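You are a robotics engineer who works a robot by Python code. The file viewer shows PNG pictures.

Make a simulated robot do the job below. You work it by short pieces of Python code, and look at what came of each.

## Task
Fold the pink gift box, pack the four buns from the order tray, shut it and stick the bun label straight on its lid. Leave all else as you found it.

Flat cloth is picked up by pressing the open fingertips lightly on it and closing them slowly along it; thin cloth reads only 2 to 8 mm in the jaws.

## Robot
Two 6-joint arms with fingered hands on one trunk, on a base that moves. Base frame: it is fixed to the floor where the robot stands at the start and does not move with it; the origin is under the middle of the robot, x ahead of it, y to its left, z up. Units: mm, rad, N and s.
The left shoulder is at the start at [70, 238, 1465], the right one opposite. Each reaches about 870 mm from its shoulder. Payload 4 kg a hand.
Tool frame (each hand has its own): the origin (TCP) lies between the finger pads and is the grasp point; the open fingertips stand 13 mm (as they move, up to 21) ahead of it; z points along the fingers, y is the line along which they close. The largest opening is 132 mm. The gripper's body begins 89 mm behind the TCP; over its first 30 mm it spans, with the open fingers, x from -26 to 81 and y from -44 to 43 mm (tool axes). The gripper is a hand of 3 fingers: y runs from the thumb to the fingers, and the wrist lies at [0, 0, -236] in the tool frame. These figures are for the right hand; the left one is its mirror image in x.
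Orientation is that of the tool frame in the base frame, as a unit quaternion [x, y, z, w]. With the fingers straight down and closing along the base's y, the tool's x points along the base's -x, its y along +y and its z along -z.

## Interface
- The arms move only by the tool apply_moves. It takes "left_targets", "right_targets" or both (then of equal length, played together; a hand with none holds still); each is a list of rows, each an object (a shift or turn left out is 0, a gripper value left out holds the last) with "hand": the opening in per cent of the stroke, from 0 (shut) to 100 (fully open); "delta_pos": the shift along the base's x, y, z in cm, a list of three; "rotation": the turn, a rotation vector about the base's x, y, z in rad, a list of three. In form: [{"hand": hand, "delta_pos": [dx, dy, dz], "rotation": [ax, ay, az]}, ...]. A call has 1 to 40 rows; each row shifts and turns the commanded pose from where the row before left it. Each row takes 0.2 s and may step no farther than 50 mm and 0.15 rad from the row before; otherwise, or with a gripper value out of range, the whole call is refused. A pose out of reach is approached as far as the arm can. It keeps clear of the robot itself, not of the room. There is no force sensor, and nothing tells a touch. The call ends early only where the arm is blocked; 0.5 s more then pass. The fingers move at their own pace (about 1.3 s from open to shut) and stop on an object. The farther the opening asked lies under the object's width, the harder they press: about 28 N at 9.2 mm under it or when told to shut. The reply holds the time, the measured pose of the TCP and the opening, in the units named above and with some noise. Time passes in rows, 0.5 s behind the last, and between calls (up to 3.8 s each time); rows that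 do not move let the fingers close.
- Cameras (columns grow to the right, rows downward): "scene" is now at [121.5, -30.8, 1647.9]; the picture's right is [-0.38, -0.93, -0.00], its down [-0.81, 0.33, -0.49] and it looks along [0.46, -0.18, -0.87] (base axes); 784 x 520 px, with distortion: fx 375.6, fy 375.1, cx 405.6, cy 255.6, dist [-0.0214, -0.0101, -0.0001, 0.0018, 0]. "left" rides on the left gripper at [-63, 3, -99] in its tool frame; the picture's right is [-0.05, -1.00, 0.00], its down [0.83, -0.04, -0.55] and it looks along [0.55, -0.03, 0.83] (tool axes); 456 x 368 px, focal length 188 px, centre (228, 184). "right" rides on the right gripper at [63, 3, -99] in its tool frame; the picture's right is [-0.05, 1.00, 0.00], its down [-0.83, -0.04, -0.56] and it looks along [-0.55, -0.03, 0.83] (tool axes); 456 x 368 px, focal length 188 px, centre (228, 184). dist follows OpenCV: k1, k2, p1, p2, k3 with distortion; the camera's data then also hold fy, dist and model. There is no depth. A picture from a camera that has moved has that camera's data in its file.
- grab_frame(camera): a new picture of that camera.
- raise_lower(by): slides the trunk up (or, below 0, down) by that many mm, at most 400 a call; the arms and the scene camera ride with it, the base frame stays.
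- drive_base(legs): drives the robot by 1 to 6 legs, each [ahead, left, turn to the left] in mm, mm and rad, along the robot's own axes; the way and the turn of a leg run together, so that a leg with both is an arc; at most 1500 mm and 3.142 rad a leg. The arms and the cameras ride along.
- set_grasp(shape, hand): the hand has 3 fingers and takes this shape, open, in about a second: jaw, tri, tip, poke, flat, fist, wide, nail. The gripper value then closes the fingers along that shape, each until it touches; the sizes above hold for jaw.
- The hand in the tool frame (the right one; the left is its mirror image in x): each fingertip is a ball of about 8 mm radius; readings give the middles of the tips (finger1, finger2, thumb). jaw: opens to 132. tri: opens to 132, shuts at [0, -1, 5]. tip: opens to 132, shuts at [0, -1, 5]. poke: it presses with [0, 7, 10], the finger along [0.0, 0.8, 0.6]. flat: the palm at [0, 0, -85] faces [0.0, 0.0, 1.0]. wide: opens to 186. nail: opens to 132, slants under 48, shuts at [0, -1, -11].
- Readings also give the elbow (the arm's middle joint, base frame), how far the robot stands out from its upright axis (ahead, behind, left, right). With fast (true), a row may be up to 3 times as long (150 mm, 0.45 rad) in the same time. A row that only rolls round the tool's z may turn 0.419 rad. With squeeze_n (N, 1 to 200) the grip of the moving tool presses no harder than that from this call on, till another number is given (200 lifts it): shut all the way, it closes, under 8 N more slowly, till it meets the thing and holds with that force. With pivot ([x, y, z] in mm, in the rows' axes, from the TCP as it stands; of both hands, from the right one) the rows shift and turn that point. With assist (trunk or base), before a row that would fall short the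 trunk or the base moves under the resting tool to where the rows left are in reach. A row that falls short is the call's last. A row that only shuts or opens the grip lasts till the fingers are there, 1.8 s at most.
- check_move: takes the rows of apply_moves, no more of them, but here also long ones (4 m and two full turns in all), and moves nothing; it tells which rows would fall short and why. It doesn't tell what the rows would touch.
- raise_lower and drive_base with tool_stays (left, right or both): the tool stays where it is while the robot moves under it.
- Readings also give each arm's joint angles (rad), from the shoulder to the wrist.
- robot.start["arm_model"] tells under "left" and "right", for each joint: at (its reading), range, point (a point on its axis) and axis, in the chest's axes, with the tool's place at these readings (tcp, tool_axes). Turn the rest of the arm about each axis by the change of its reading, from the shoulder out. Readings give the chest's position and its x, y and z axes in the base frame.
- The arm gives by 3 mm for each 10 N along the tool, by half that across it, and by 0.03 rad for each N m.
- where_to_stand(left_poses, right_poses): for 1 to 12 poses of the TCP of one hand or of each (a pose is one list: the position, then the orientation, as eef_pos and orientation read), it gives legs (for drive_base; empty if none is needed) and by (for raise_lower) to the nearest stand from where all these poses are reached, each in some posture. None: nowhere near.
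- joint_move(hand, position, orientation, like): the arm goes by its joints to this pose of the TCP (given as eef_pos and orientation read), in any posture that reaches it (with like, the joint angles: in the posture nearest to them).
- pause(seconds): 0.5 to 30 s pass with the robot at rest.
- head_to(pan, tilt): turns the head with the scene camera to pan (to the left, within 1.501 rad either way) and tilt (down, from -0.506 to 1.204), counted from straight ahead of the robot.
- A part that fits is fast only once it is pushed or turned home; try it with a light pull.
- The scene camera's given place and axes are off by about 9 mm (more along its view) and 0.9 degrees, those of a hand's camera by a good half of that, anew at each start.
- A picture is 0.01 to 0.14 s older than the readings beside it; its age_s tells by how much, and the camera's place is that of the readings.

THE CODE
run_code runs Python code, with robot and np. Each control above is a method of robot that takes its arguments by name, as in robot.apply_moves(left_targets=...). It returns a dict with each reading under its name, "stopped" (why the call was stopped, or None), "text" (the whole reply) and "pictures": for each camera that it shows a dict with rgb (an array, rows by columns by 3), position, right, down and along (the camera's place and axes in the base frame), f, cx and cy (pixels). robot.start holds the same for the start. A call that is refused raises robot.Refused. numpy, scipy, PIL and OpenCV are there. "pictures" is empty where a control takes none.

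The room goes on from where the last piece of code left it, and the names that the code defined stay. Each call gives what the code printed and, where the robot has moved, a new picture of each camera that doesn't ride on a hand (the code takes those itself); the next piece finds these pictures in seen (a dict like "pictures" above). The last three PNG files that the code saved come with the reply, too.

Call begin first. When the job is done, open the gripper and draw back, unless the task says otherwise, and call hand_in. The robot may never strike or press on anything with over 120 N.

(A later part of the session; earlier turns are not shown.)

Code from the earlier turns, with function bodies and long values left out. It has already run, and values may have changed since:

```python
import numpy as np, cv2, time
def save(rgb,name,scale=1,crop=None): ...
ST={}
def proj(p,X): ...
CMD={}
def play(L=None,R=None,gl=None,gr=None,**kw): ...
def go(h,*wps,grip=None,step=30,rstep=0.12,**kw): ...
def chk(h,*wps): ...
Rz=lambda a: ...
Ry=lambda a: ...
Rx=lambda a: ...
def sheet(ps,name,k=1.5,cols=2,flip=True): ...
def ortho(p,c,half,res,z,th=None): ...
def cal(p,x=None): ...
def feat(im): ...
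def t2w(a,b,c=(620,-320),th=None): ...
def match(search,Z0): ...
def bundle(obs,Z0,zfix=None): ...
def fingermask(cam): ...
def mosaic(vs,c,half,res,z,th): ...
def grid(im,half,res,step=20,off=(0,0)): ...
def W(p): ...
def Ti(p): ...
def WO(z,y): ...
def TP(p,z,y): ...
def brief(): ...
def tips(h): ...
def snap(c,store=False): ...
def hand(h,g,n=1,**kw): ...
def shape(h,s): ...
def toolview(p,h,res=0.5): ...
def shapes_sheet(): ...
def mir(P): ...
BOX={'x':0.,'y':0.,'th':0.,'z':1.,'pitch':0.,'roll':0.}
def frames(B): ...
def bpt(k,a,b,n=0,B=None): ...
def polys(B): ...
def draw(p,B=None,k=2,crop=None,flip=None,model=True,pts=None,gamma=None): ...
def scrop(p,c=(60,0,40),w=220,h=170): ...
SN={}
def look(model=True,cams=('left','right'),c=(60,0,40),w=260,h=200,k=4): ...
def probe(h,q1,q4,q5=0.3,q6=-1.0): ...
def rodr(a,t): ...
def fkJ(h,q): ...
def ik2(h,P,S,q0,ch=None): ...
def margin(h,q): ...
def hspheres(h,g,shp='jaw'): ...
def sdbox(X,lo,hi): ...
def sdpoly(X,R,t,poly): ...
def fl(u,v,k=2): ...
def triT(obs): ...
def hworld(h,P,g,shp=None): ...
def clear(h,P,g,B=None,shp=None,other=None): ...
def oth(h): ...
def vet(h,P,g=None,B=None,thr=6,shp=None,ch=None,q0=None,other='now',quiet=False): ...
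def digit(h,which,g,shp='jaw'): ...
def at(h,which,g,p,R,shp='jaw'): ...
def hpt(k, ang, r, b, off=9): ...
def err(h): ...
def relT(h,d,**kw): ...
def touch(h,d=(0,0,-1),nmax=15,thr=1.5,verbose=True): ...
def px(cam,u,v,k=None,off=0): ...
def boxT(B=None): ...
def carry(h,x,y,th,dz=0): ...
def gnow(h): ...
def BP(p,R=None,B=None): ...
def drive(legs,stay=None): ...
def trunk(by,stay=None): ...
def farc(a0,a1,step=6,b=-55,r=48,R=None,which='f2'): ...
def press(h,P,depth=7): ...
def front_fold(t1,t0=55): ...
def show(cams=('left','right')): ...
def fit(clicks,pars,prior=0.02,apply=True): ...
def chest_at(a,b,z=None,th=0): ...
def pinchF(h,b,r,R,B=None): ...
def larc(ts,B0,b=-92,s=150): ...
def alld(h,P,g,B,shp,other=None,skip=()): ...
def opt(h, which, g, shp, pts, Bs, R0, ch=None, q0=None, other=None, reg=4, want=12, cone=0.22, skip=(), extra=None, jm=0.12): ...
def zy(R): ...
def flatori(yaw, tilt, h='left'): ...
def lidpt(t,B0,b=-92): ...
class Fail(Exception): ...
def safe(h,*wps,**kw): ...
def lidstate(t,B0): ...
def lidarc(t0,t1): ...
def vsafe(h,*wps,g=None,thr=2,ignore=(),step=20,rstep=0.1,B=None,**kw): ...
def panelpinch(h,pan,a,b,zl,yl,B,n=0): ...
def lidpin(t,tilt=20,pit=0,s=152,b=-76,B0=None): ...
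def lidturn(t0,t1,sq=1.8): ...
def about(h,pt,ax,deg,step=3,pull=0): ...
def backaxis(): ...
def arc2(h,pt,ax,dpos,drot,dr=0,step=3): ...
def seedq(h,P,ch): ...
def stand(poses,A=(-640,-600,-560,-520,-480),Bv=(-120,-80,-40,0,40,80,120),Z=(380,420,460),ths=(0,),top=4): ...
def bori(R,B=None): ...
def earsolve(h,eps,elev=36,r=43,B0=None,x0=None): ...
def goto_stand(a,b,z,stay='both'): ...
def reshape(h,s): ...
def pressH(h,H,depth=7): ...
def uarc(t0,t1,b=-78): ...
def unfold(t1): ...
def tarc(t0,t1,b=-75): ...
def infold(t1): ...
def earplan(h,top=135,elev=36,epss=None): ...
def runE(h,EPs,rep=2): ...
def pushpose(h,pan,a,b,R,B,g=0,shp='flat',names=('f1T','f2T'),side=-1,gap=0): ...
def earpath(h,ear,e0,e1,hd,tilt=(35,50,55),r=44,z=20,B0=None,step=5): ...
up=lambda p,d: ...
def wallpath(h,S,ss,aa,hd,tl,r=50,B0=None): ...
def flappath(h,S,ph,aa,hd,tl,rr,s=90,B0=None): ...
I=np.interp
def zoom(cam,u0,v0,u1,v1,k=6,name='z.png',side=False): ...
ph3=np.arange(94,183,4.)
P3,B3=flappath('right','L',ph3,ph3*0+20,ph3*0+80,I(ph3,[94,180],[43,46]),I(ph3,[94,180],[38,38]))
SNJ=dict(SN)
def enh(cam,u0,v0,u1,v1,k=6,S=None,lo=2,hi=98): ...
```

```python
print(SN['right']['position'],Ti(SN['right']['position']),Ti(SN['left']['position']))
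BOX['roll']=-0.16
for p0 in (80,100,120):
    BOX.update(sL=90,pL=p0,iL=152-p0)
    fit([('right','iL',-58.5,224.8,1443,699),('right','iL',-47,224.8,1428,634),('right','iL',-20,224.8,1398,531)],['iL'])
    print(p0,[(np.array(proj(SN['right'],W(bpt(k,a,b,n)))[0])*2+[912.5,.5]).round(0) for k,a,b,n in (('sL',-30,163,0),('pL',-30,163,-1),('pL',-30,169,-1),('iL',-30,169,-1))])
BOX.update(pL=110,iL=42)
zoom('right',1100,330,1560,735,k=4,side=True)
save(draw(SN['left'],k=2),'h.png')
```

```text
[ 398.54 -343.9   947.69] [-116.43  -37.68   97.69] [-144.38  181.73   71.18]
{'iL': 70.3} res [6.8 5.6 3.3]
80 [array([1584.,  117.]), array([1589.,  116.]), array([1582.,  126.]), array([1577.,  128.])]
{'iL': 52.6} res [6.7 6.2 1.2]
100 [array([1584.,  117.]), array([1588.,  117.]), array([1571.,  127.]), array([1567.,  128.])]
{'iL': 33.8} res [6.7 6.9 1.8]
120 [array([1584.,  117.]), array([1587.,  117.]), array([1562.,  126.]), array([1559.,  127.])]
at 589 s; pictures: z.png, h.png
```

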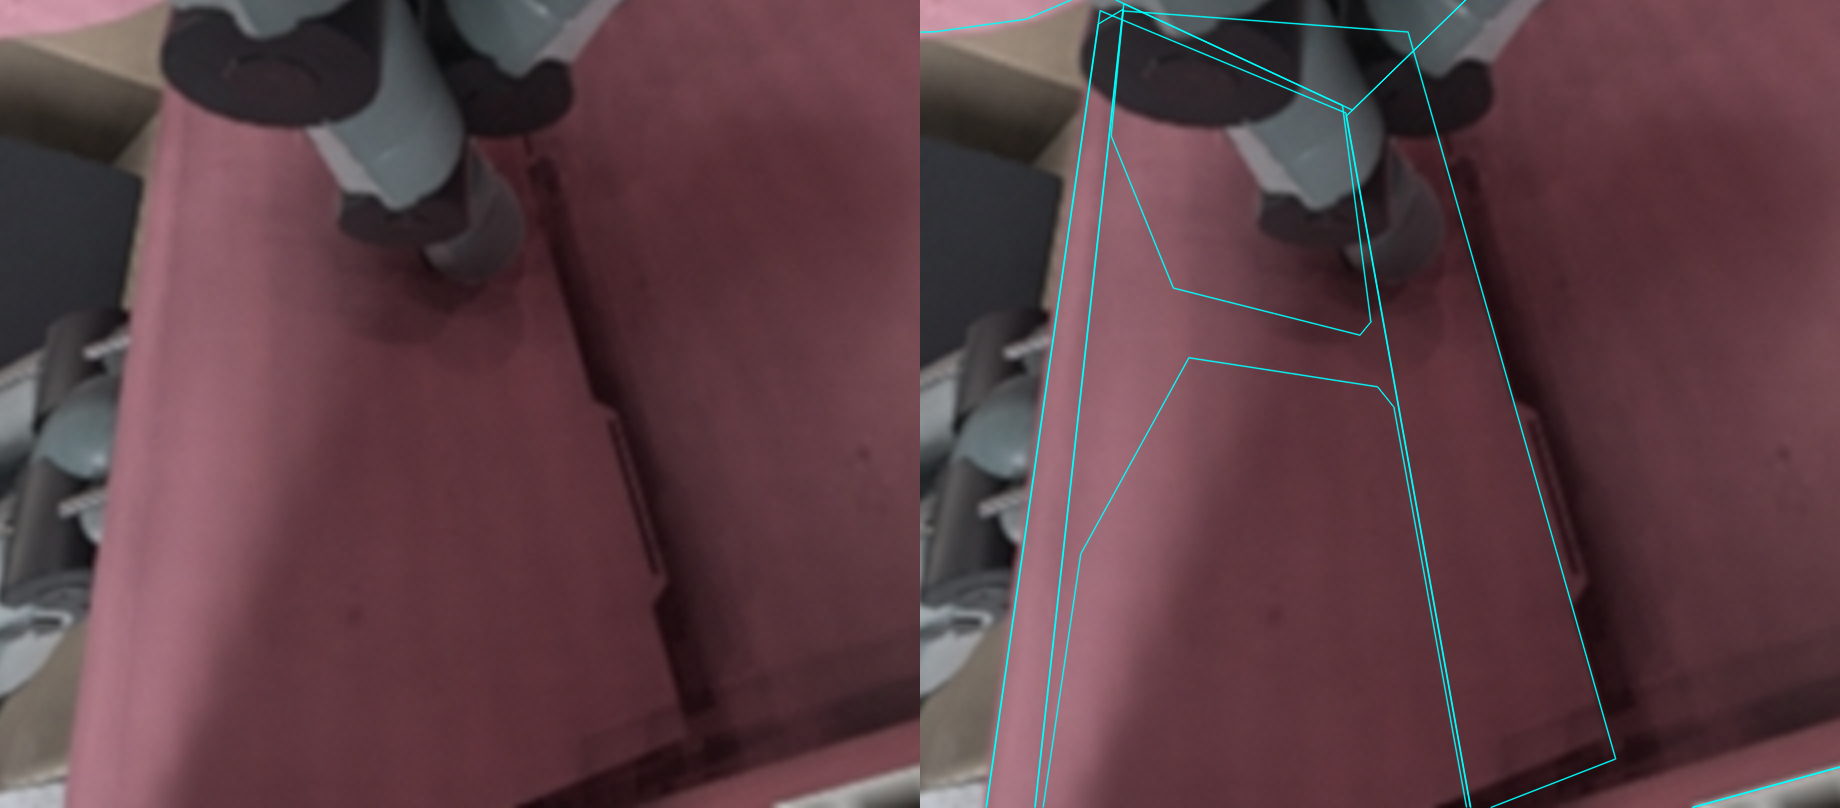

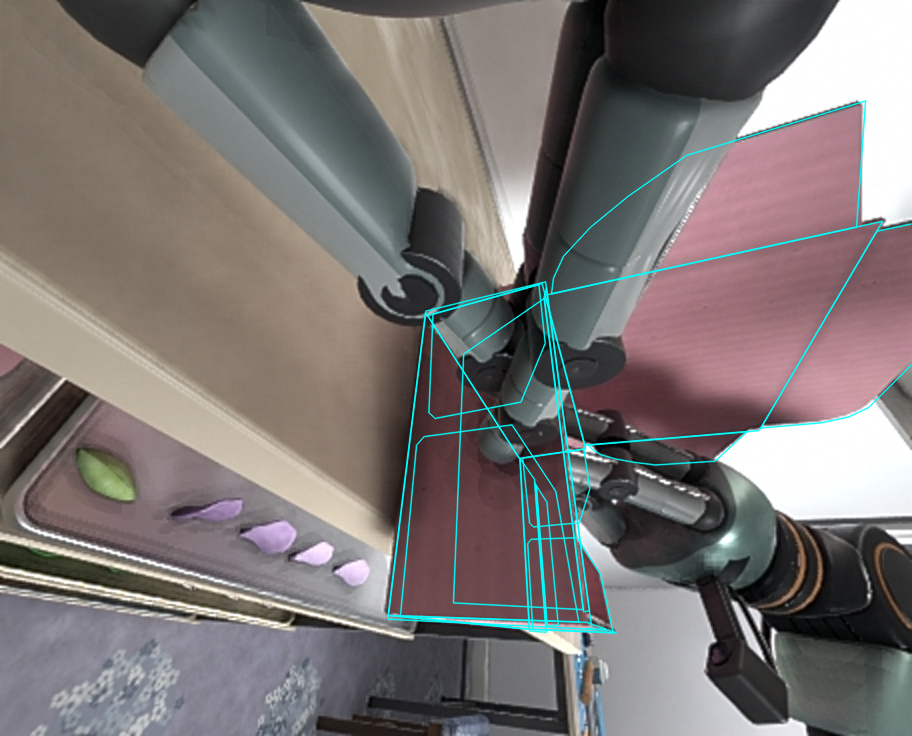

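```python
def flapB(S,f,s=90,B0=None):
    B=dict(B0 or BOX);p=min(0.62*f,95) if f<165 else I(f,[165,180],[95,88]);B.update({'s'+S:s,'p'+S:p,'i'+S:f-p});return B
def flappath(h,S,ph,aa,hd,tl,rr,ro=0,s=90,B0=None):
    B0=B0 or BOX;k=1 if S=='L' else -1;P=[];Bs=[];n=len(ph);bc=lambda v:np.broadcast_to(v,n)
    for f,a,y,t,r,o in zip(ph,bc(aa),bc(hd),bc(tl),bc(rr),bc(ro)):
        B=flapB(S,f,s,B0);R=bori(flatori(y,t),B0)*Rz(np.radians(o))
        P.append(pushpose(h,'i'+S,a,k*(169+r),R,B));Bs.append(B)
    return P,Bs
BOX.update(flapB('L',152))
u=np.linspace(0,1,25)
for sg in (1,-1):
    PR_,BR_=flappath('right','L',u*0+135,I(u,[0,.4,1],[14,4,-2]),I(u,[0,.5,1],[76,78,72]),I(u,[0,.3,.7,1],[46,48,60,67]),36,sg*180*u)
    print(sg,end=' ');vet('right',PR_,0,B=BR_,thr=14)
ph4=np.arange(135,184,3.)
for hd,tl in ((72,67),(75,70),(70,72)):
    P4,B4=flappath('right','L',ph4,-2,hd,tl,I(ph4,[135,156,183],[36,48,45]),180)
    vet('right',P4,0,B=B4,thr=14,q0=np.array(ST['right_joint angles'])+[0,0,0,0,0,0,3.1])
```

```text
1 right n 25 ikerr 0.2 margin [1.49 0.06 0.94 1.77 0.4  1.19] dq 0.13 qend [ 0.34 -0.05  1.38  1.09 -1.41  1.81] {'iL': (-0.0, 'f2T', 23)}
-1 right n 25 ikerr 0.2 margin [ 1.49  0.11  0.81  1.77  0.43 -1.47] dq 0.14 qend [ 0.34 -0.05  1.38  1.09 -1.41 -4.48] {'iL': (-0.0, 'f2T', 23), 'F': (0.7, 'cam', 6), 'eFR': (11.6, 'cam', 11), 'eBR': (7.6, 'cam', 14), 'lid': (11.4, 'cam', 21)}
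right n 17 ikerr 0.0 margin [1.49 0.07 0.94 1.76 0.6  1.19] dq 0.01 qend [ 0.34 -0.1   1.29  1.06 -1.35  1.73] {'iL': (-0.0, 'f2T', 16), 'F': (-0.4, 'palm', 16), 'table': (7.9, 'f1T', 16), 'base': (5.9, 'f2T', 16), 'eFL': (2.1, 'f2T', 16), 'sL': (3.6, 'f2T', 16), 'eBL': (8.3, 'f1T', 16)}
right n 17 ikerr 0.0 margin [1.53 0.1  0.85 1.68 0.58 1.27] dq 0.01 qend [ 0.37 -0.07  1.2   1.15 -1.38  1.65] {'lid': (10.6, 'cam', 0), 'iL': (-0.0, 'f2T', 15), 'F': (2.5, 'palm', 16), 'table': (7.9, 'f1T', 16), 'base': (5.9, 'f2T', 16), 'eFL': (2.1, 'f2T', 16), 'sL': (3.6, 'f2T', 16), 'eBL': (7.1, 'f1T', 16)}
right n 17 ikerr 0.0 margin [1.46 0.09 0.93 1.65 0.66 1.24] dq 0.01 qend [ 0.3  -0.08  1.28  1.17 -1.3   1.67] {'F': (-8.4, 'palm', 16), 'iL': (-0.0, 'f2T', 15), 'base': (5.9, 'f2T', 16), 'eFR': (11.9, 'wrist', 11), 'table': (7.9, 'f1T', 16), 'eFL': (2.1, 'f2T', 16), 'sL': (3.6, 'f2T', 16), 'eBL': (9.0, 'f1T', 16)}
at 589 s; pictures: none, as the robot has not moved
```

```python
for a_,hd,tl in ((0,76,67),(3,75,66),(6,73,66),(-3,77,66),(0,76,64)):
    P4,B4=flappath('right','L',ph4,a_,hd,tl,I(ph4,[135,156,183],[36,48,45]),180)
    w=vet('right',P4,0,B=B4,thr=14,q0=np.array(ST['right_joint angles'])+[0,0,0,0,0,0,3.1],quiet=True)[2]
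    print(a_,hd,tl,{k:w[k] for k in w if k in('F','lid','B','eFR','eBR','wR')})
PR_,BR_=flappath('right','L',u*0+135,I(u,[0,.4,1],[14,6,0]),I(u,[0,.5,1],[76,78,75]),I(u,[0,.3,.7,1],[46,48,60,66]),36,180*u)
vet('right',PR_,0,B=BR_,thr=14)
Pb,_=flappath('right','L',[148,142,135],[18,16,14],76,46,36)
print(chk('right',*Pb,*PR_)[:60])
go('right',*Pb,step=3)
play(R=PR_[:13]);print(err('right'),err('left'))
BOX.update(flapB('L',135))
look(c=(-30,10,60),w=180,h=140,k=6)
```

```text
0 76 67 {'lid': (5.7, 'cam', 0), 'F': (8.6, 'palm', 16)}
3 75 66 {'lid': (4.4, 'cam', 0), 'F': (10.5, 'palm', 16)}
6 73 66 {'lid': (5.4, 'cam', 0), 'F': (9.7, 'palm', 16)}
-3 77 66 {'lid': (6.4, 'cam', 0), 'F': (8.5, 'palm', 16)}
0 76 64 {'lid': (4.7, 'cam', 0), 'F': (11.6, 'palm', 16)}
right n 25 ikerr 0.2 margin [1.52 0.06 0.94 1.77 0.4  1.22] dq 0.13 qend [ 0.39 -0.04  1.32  1.09 -1.45  1.78] {'iL': (-0.0, 'f2T', 21), 'lid': (7.4, 'cam', 24)}
every row is in reach
right fingertips at the last pose, as 
[-1.35  0.64  1.29] [ 1.99 -1.83  0.24]
at 593 s; pictures: scene, s.png, h.png
```

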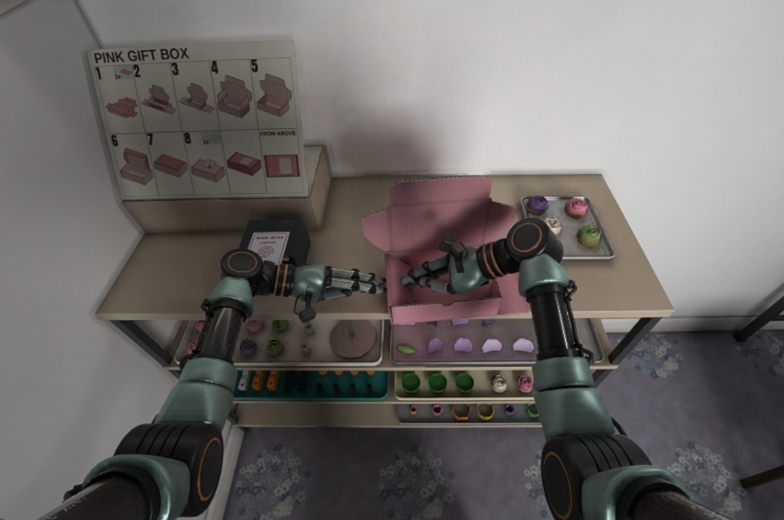

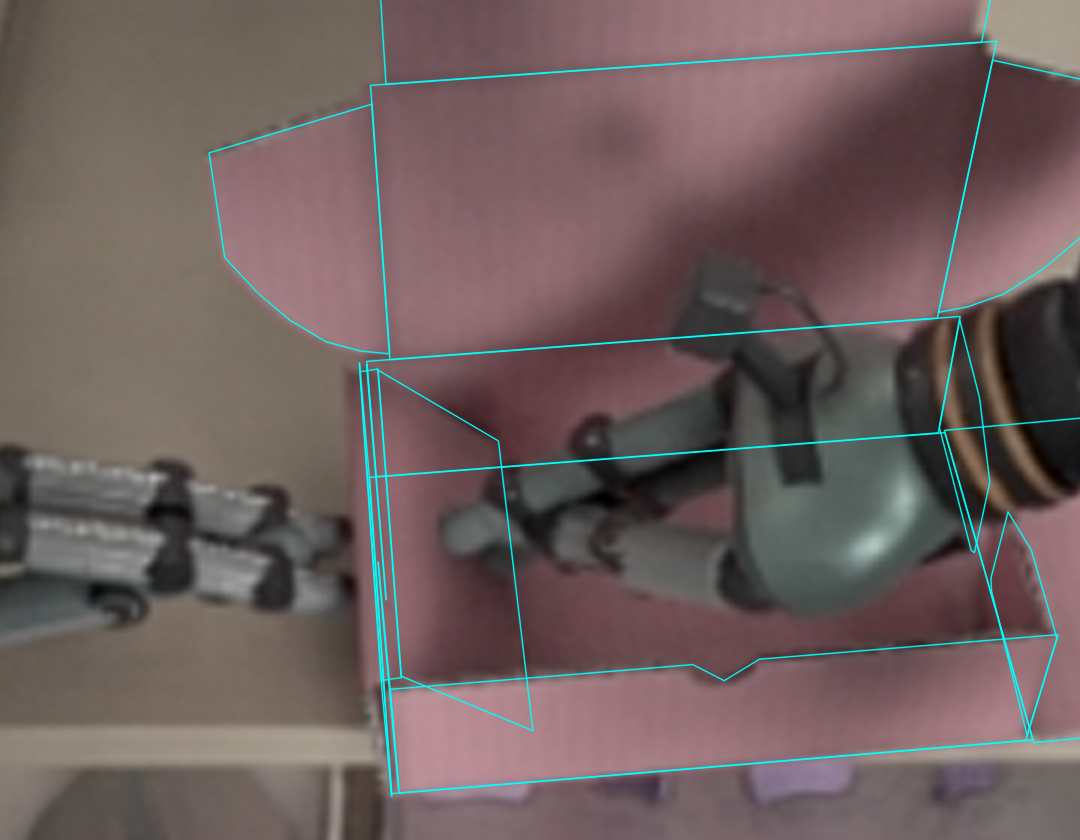

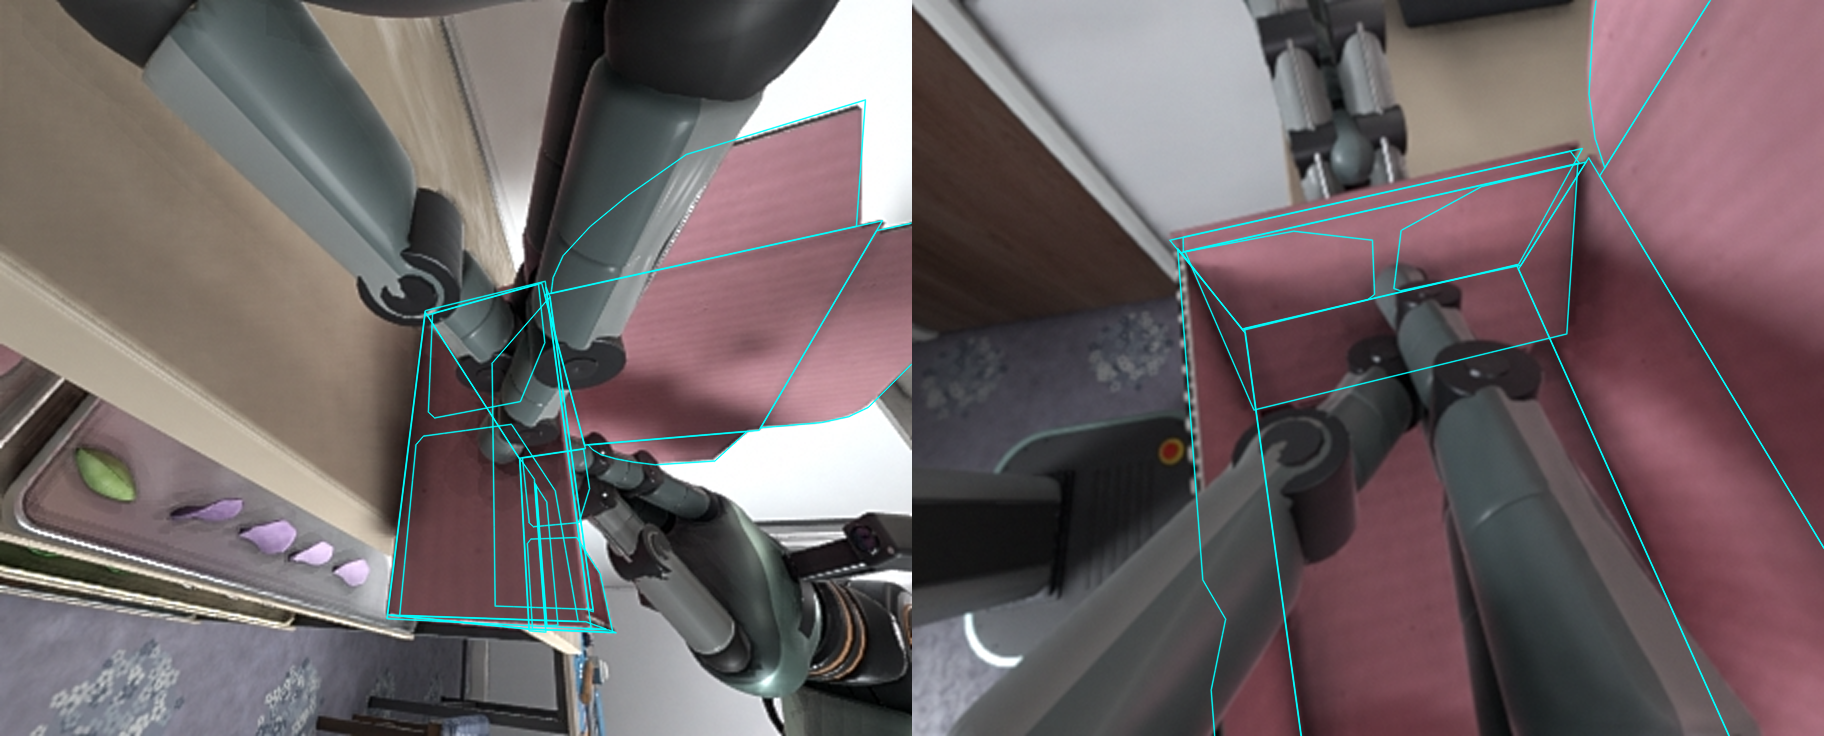

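```python
play(R=PR_[13:]);print(err('right'),err('left'))
relT('left',[0,-1.5,0])
P4,B4=flappath('right','L',ph4,0,75,66,I(ph4,[135,153,183],[36,48,45]),180)
play(R=P4[:7]);print(ph4[6],err('right'),err('left'),tips('right'),tips('left'))
print([Ti(p[0]).round(1) for p in P4[6:]])
BOX.update(flapB('L',153))
look(c=(-30,10,60),w=180,h=140,k=6)
```

```text
[ 0.25  1.34 -0.36] [ 2.07 -1.62  0.24]
153.0 [-0.7   1.33  1.1 ] [ 1.35 -0.99 -0.46] [[-52.28  29.08  30.86]
 [-76.4   30.41  25.84]
 [-66.93  16.46  32.99]] [[-83.91  74.66  41.71]
 [-60.2   76.84  41.95]
 [-73.95  90.31  52.16]]
[array([-64.6,  22.2,  52.1]), array([-64.8,  24.2,  50.7]), array([-65. ,  26.3,  49.5]), array([-65.2,  28.5,  48.4]), array([-65.4,  30.7,  47.4]), array([-65.6,  33. ,  46.6]), array([-65.8,  35.2,  46. ]), array([-66. ,  37.6,  45.5]), array([-66.2,  39.9,  45.1]), array([-66.4,  42.3,  44.9]), array([-66.6,  44.6,  44.6])]
at 599 s; pictures: scene, s.png, h.png
```

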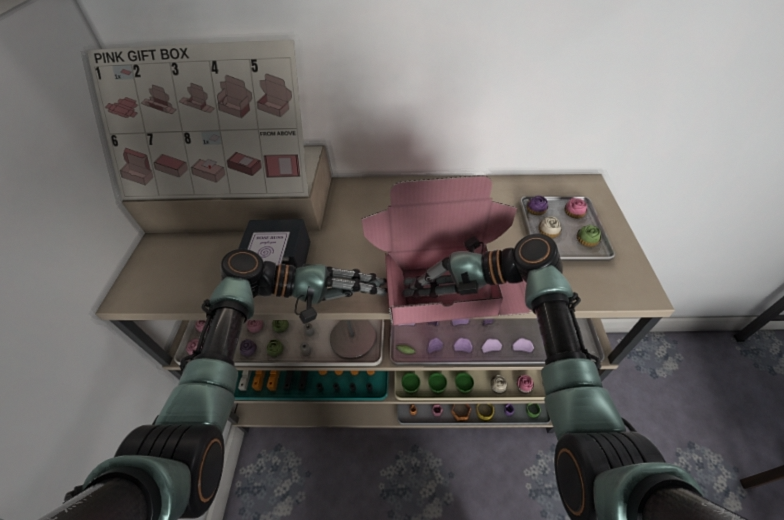

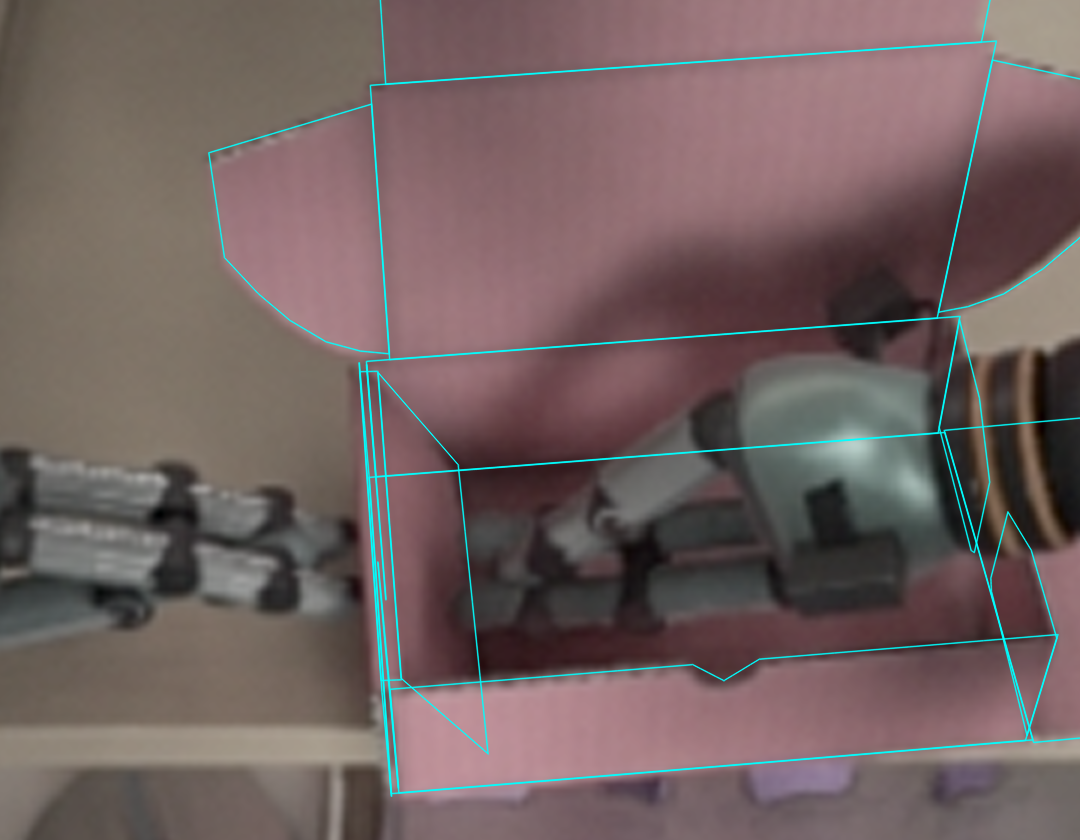

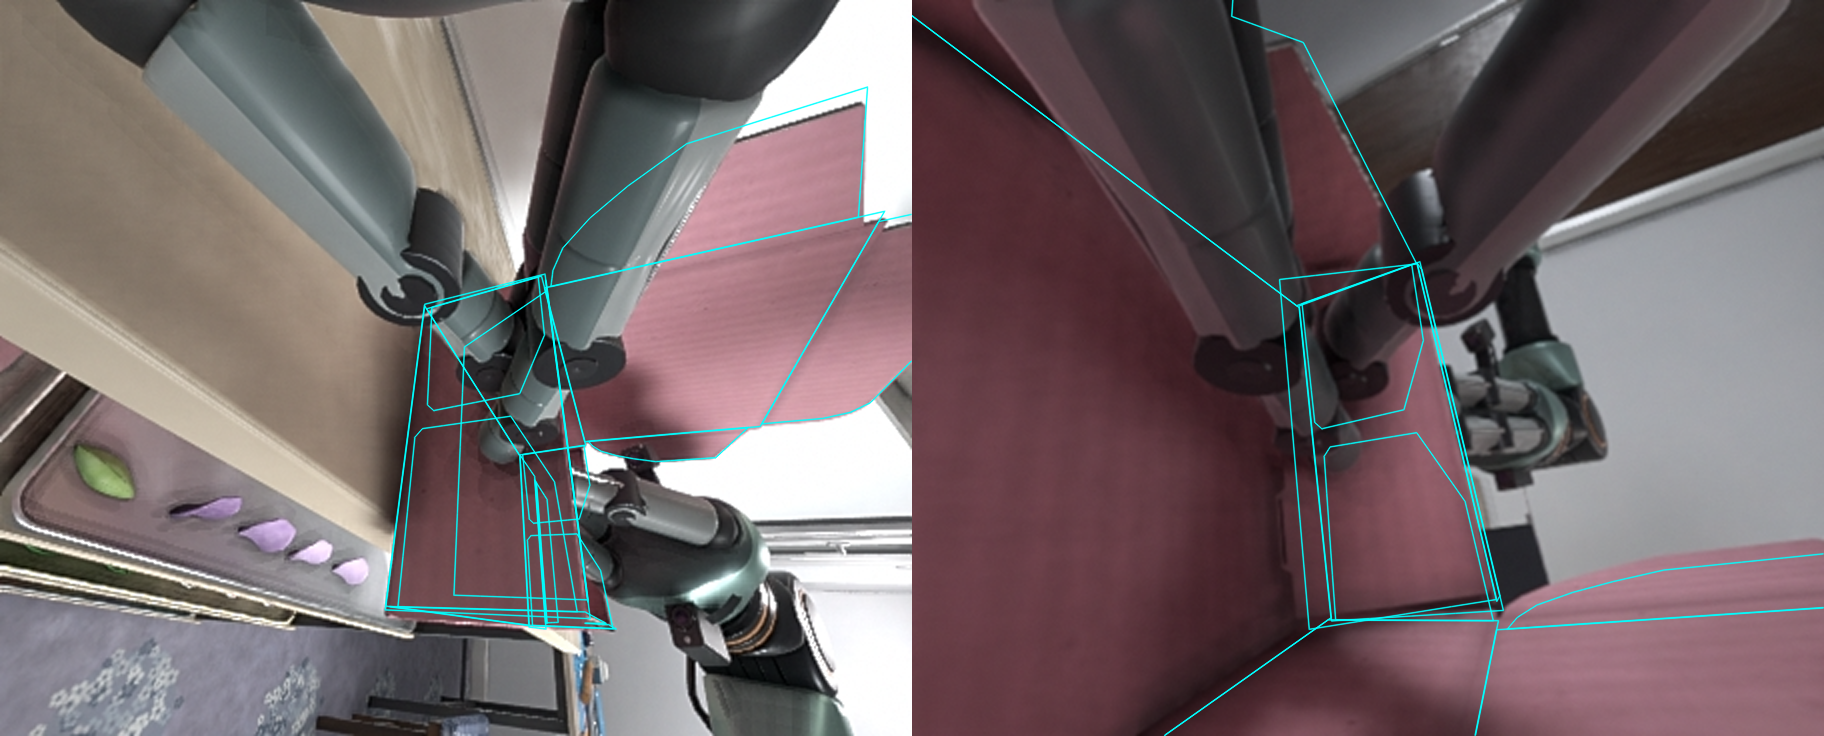

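```python
def relB(h,d,**kw): return relT(h,boxT()[1].apply(np.array(d,float)),**kw)
def loc(X): c,R=boxT();return R.inv().apply(X-c)
relB('right',[0,-3.5,-7],step=2)
for i in range(16):
    relB('right',[0,2,0]);e=err('right');tr=loc(tips('right'));tl=loc(tips('left'))
    print(i,e.round(1),err('left').round(1),tr[0].round(1),tr[1].round(1),tl[1].round(1),'gap',round(tl[:2,1].min()-tr[:2,1].max()-16,1))
    if np.linalg.norm(e)>9 or tl[:2,1].min()-tr[:2,1].max()-16<9: break
BOX.update(flapB('L',175))
look(c=(-30,10,60),w=180,h=140,k=6)
```

```text
0 [-2.2  0.8  0. ] [ 1.4 -0.6 -0.5] [10.2 63.7 22.7] [-13.7  67.2  17.7] [  8.2 114.4  41.9] gap 31.1
1 [-0.5  0.6 -1.2] [ 1.4 -0.5 -0.5] [11.8 65.4 21.5] [-12.1  68.9  16.5] [  8.2 114.5  41.9] gap 29.5
2 [-0.   0.5 -0.9] [ 1.4 -0.2 -0.5] [12.3 67.2 21.8] [-11.7  70.6  16.8] [  8.2 114.8  41.9] gap 28.1
3 [-0.3  0.5 -1.3] [0.5 0.6 0.3] [12.  69.1 21.4] [-11.9  72.5  16.4] [  7.3 115.7  42.7] gap 27.1
4 [ 0.4 -1.2 -0.1] [-0.1  0.1  1.1] [12.6 69.4 22.6] [-11.3  72.8  17.6] [  7.  115.9  42.3] gap 26.8
5 [-0.3 -2.   1.3] [-0.4  0.5  0.7] [11.9 70.7 24. ] [-11.9  73.9  18.4] [  6.6 116.3  41.9] gap 26.1
6 [ 0.1 -2.4 -0.4] [-0.2  2.2  1. ] [12.2 72.1 22.3] [-11.3  76.1  17.5] [  6.9 118.   42.2] gap 25.3
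7 [-1.1 -2.9  0.1] [0.  2.5 1.4] [11.  73.6 22.8] [-12.8  77.9  19.2] [  7.  119.   41.8] gap 24.6
8 [-2.1 -2.9  1. ] [0.4 2.1 0.8] [ 9.9 75.9 23.7] [-13.6  80.7  19.3] [  7.4 118.3  41.1] gap 21.5
9 [-0.6 -3.8  0.8] [0.3 2.5 0.5] [11.3 76.7 23.4] [-12.1  80.9  20.7] [  7.7 119.   41.5] gap 22.0
10 [ 0.1 -3.6 -1.2] [0.3 2.5 1.3] [12.1 78.6 23.3] [-10.2  84.1  20.2] [  7.6 119.   42.4] gap 18.9
11 [ 0.6 -4.4 -1.8] [1.9 3.5 1.4] [12.4 79.8 23.1] [-11.   85.5  22.4] [  9.4 119.8  42.5] gap 18.3
12 [-0.3 -2.4 -1.3] [0.1 3.4 2.1] [11.7 83.9 23.6] [-11.7  90.9  26.2] [  7.8 120.2  42.1] gap 13.3
13 [-0.5 -2.8 -0.4] [0.5 3.5 1.7] [11.4 85.6 24.4] [-11.8  92.9  29.7] [  7.4 120.5  39.8] gap 11.6
14 [ 0.5 -1.5 -1. ] [0.5 3.3 2. ] [12.6 88.8 23.9] [-10.6  96.1  29.1] [  7.3 120.4  40.1] gap 8.3
at 612 s; pictures: scene, s.png, h.png
```

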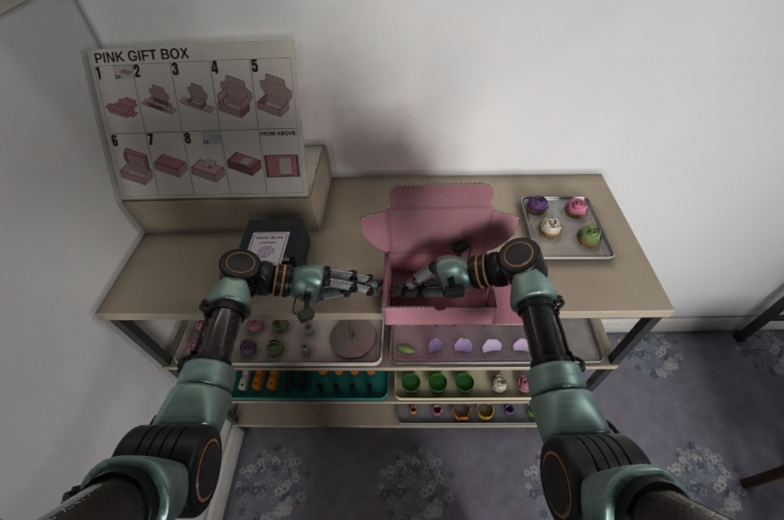

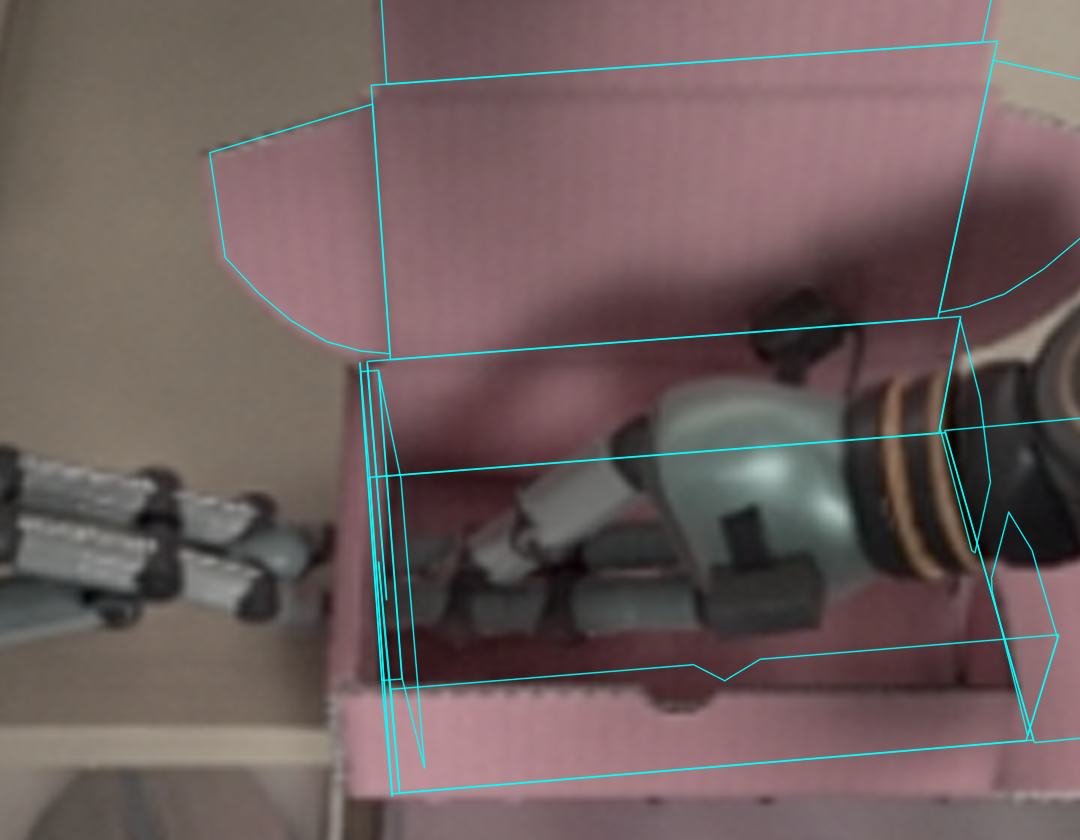

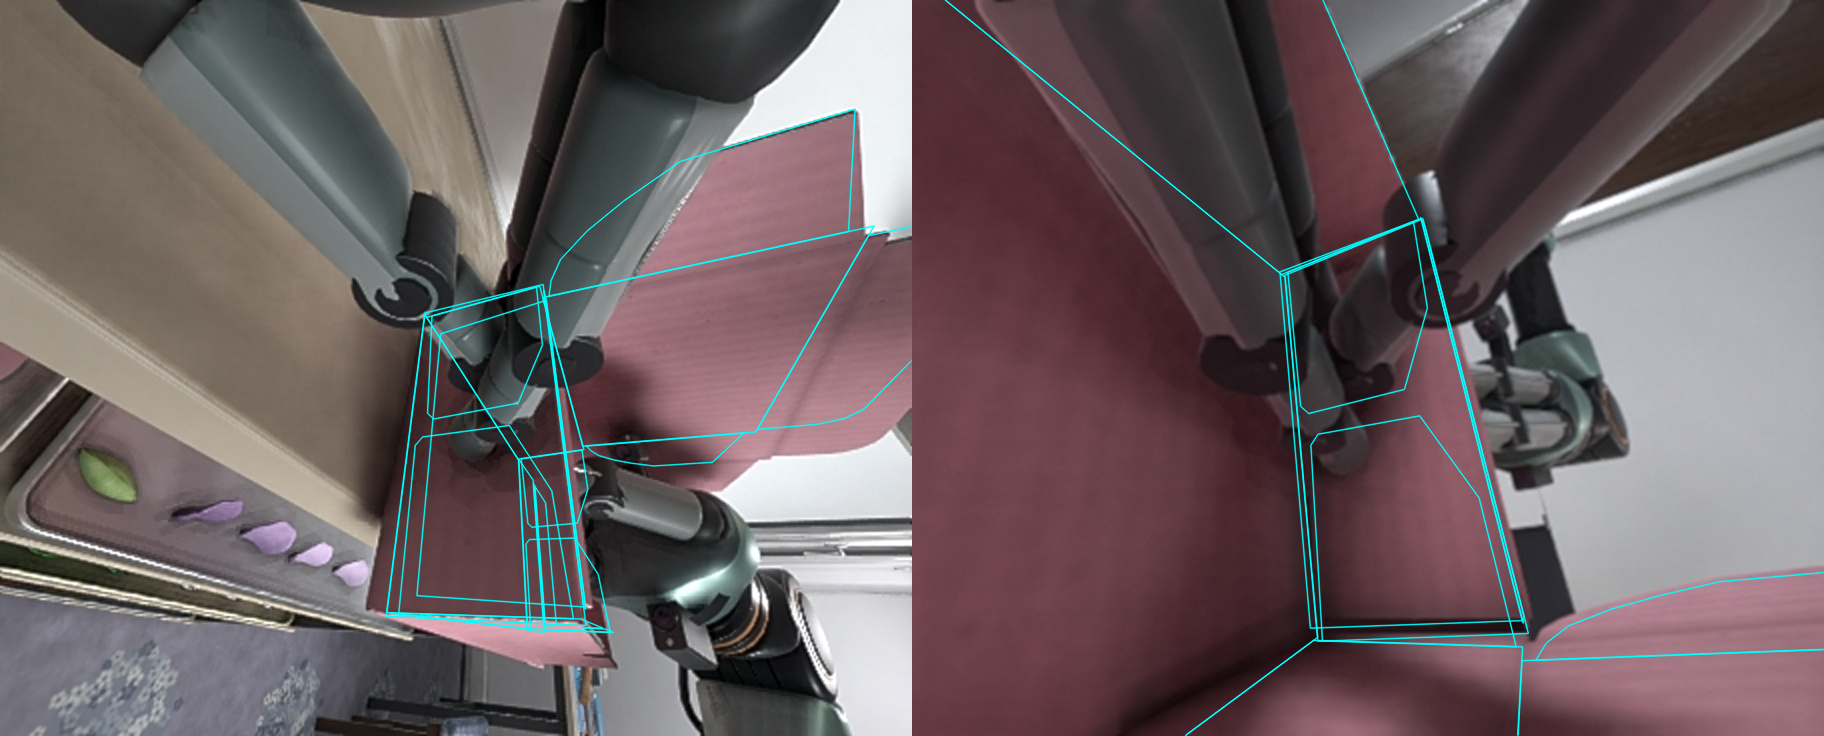

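```python
BOX.update(flapB('L',180));BOX.update(th=-0.3,x=-69,y=-29.5)
relB('right',[0,-6,0],step=2);relB('left',[0,6,0],step=2)
relB('right',[0,-12,3],step=3);relB('left',[0,14,3],step=4)
print(err('right'),err('left'),loc(tips('right')),loc(tips('left')))
look(c=(-30,10,60),w=180,h=140,k=6)
```

```text
[-0.34  2.48 -0.6 ] [ 0.69 -1.76  0.44] [[14.02 68.1  25.68]
 [-8.98 70.65 26.08]
 [-0.36 54.22 25.34]] [[-17.05 124.91  43.44]
 [  7.58 126.12  45.15]
 [ -5.63 138.07  57.82]]
at 617 s; pictures: scene, s.png, h.png
```

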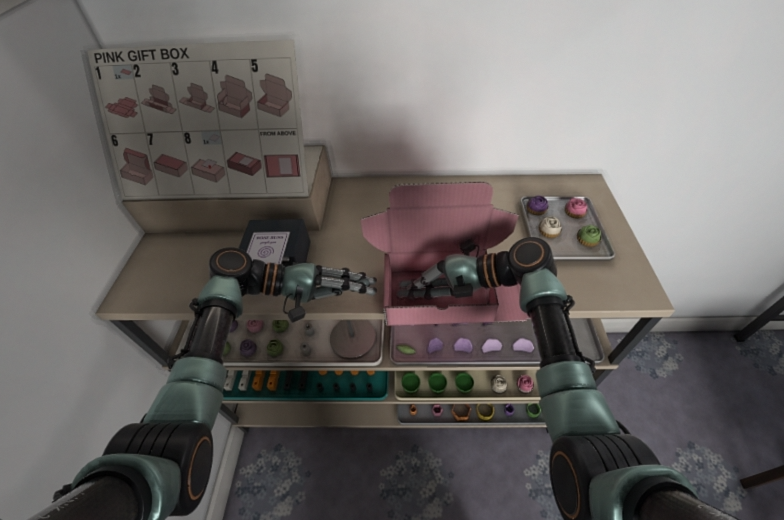

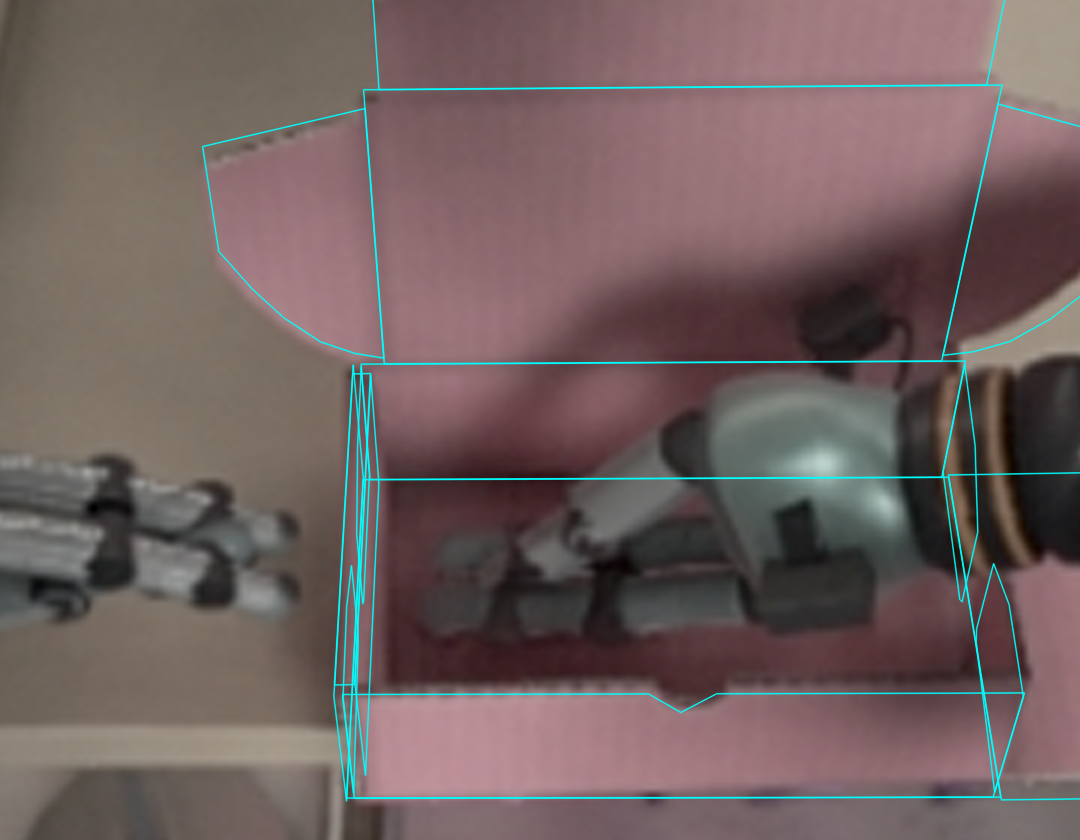

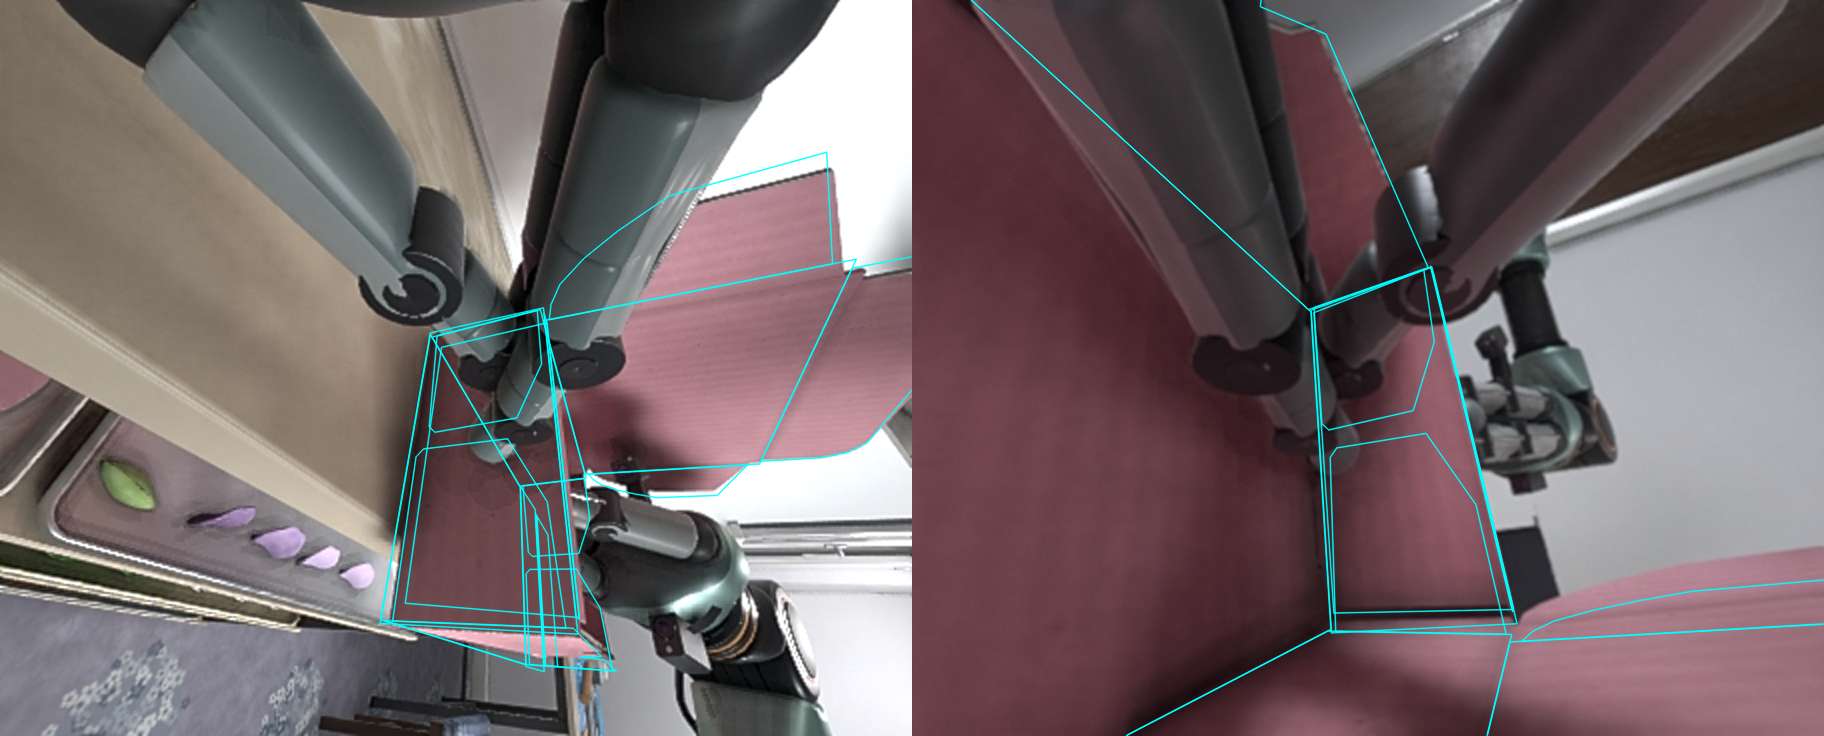

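```python
BOX.update(x=-68,y=-32.5,th=0.3,B=88)
p0=CMD['right'];R0_=bori(flatori(75,62))
wps=[up(p0,[-12,-10,25]),(W(Ti(p0[0])+[-25,-15,55]),R0_*Rz(np.radians(170))),(W(Ti(p0[0])+[-15,-15,60]),R0_*Rz(np.radians(90)))]
vsafe('right',*wps,thr=0)
vsafe('left',up(CMD['left'],[-40,20,50]))
look(c=(-30,10,60),w=180,h=140,k=6)
```

```text
right n 18 ikerr 0.1 margin [1.42 0.09 0.88 1.77 0.5  1.19] dq 0.12 qend [ 0.3  -0.06  1.6   0.96 -1.51  0.42] {'lid': (0.6, 'cam', 0)}
left n 4 ikerr 0.0 margin [1.44 0.36 0.85 1.46 0.44 1.46] dq 0.09 qend [ 0.29  0.23  1.45  1.41 -1.57 -1.39] {}
at 622 s; pictures: scene, s.png, h.png
```

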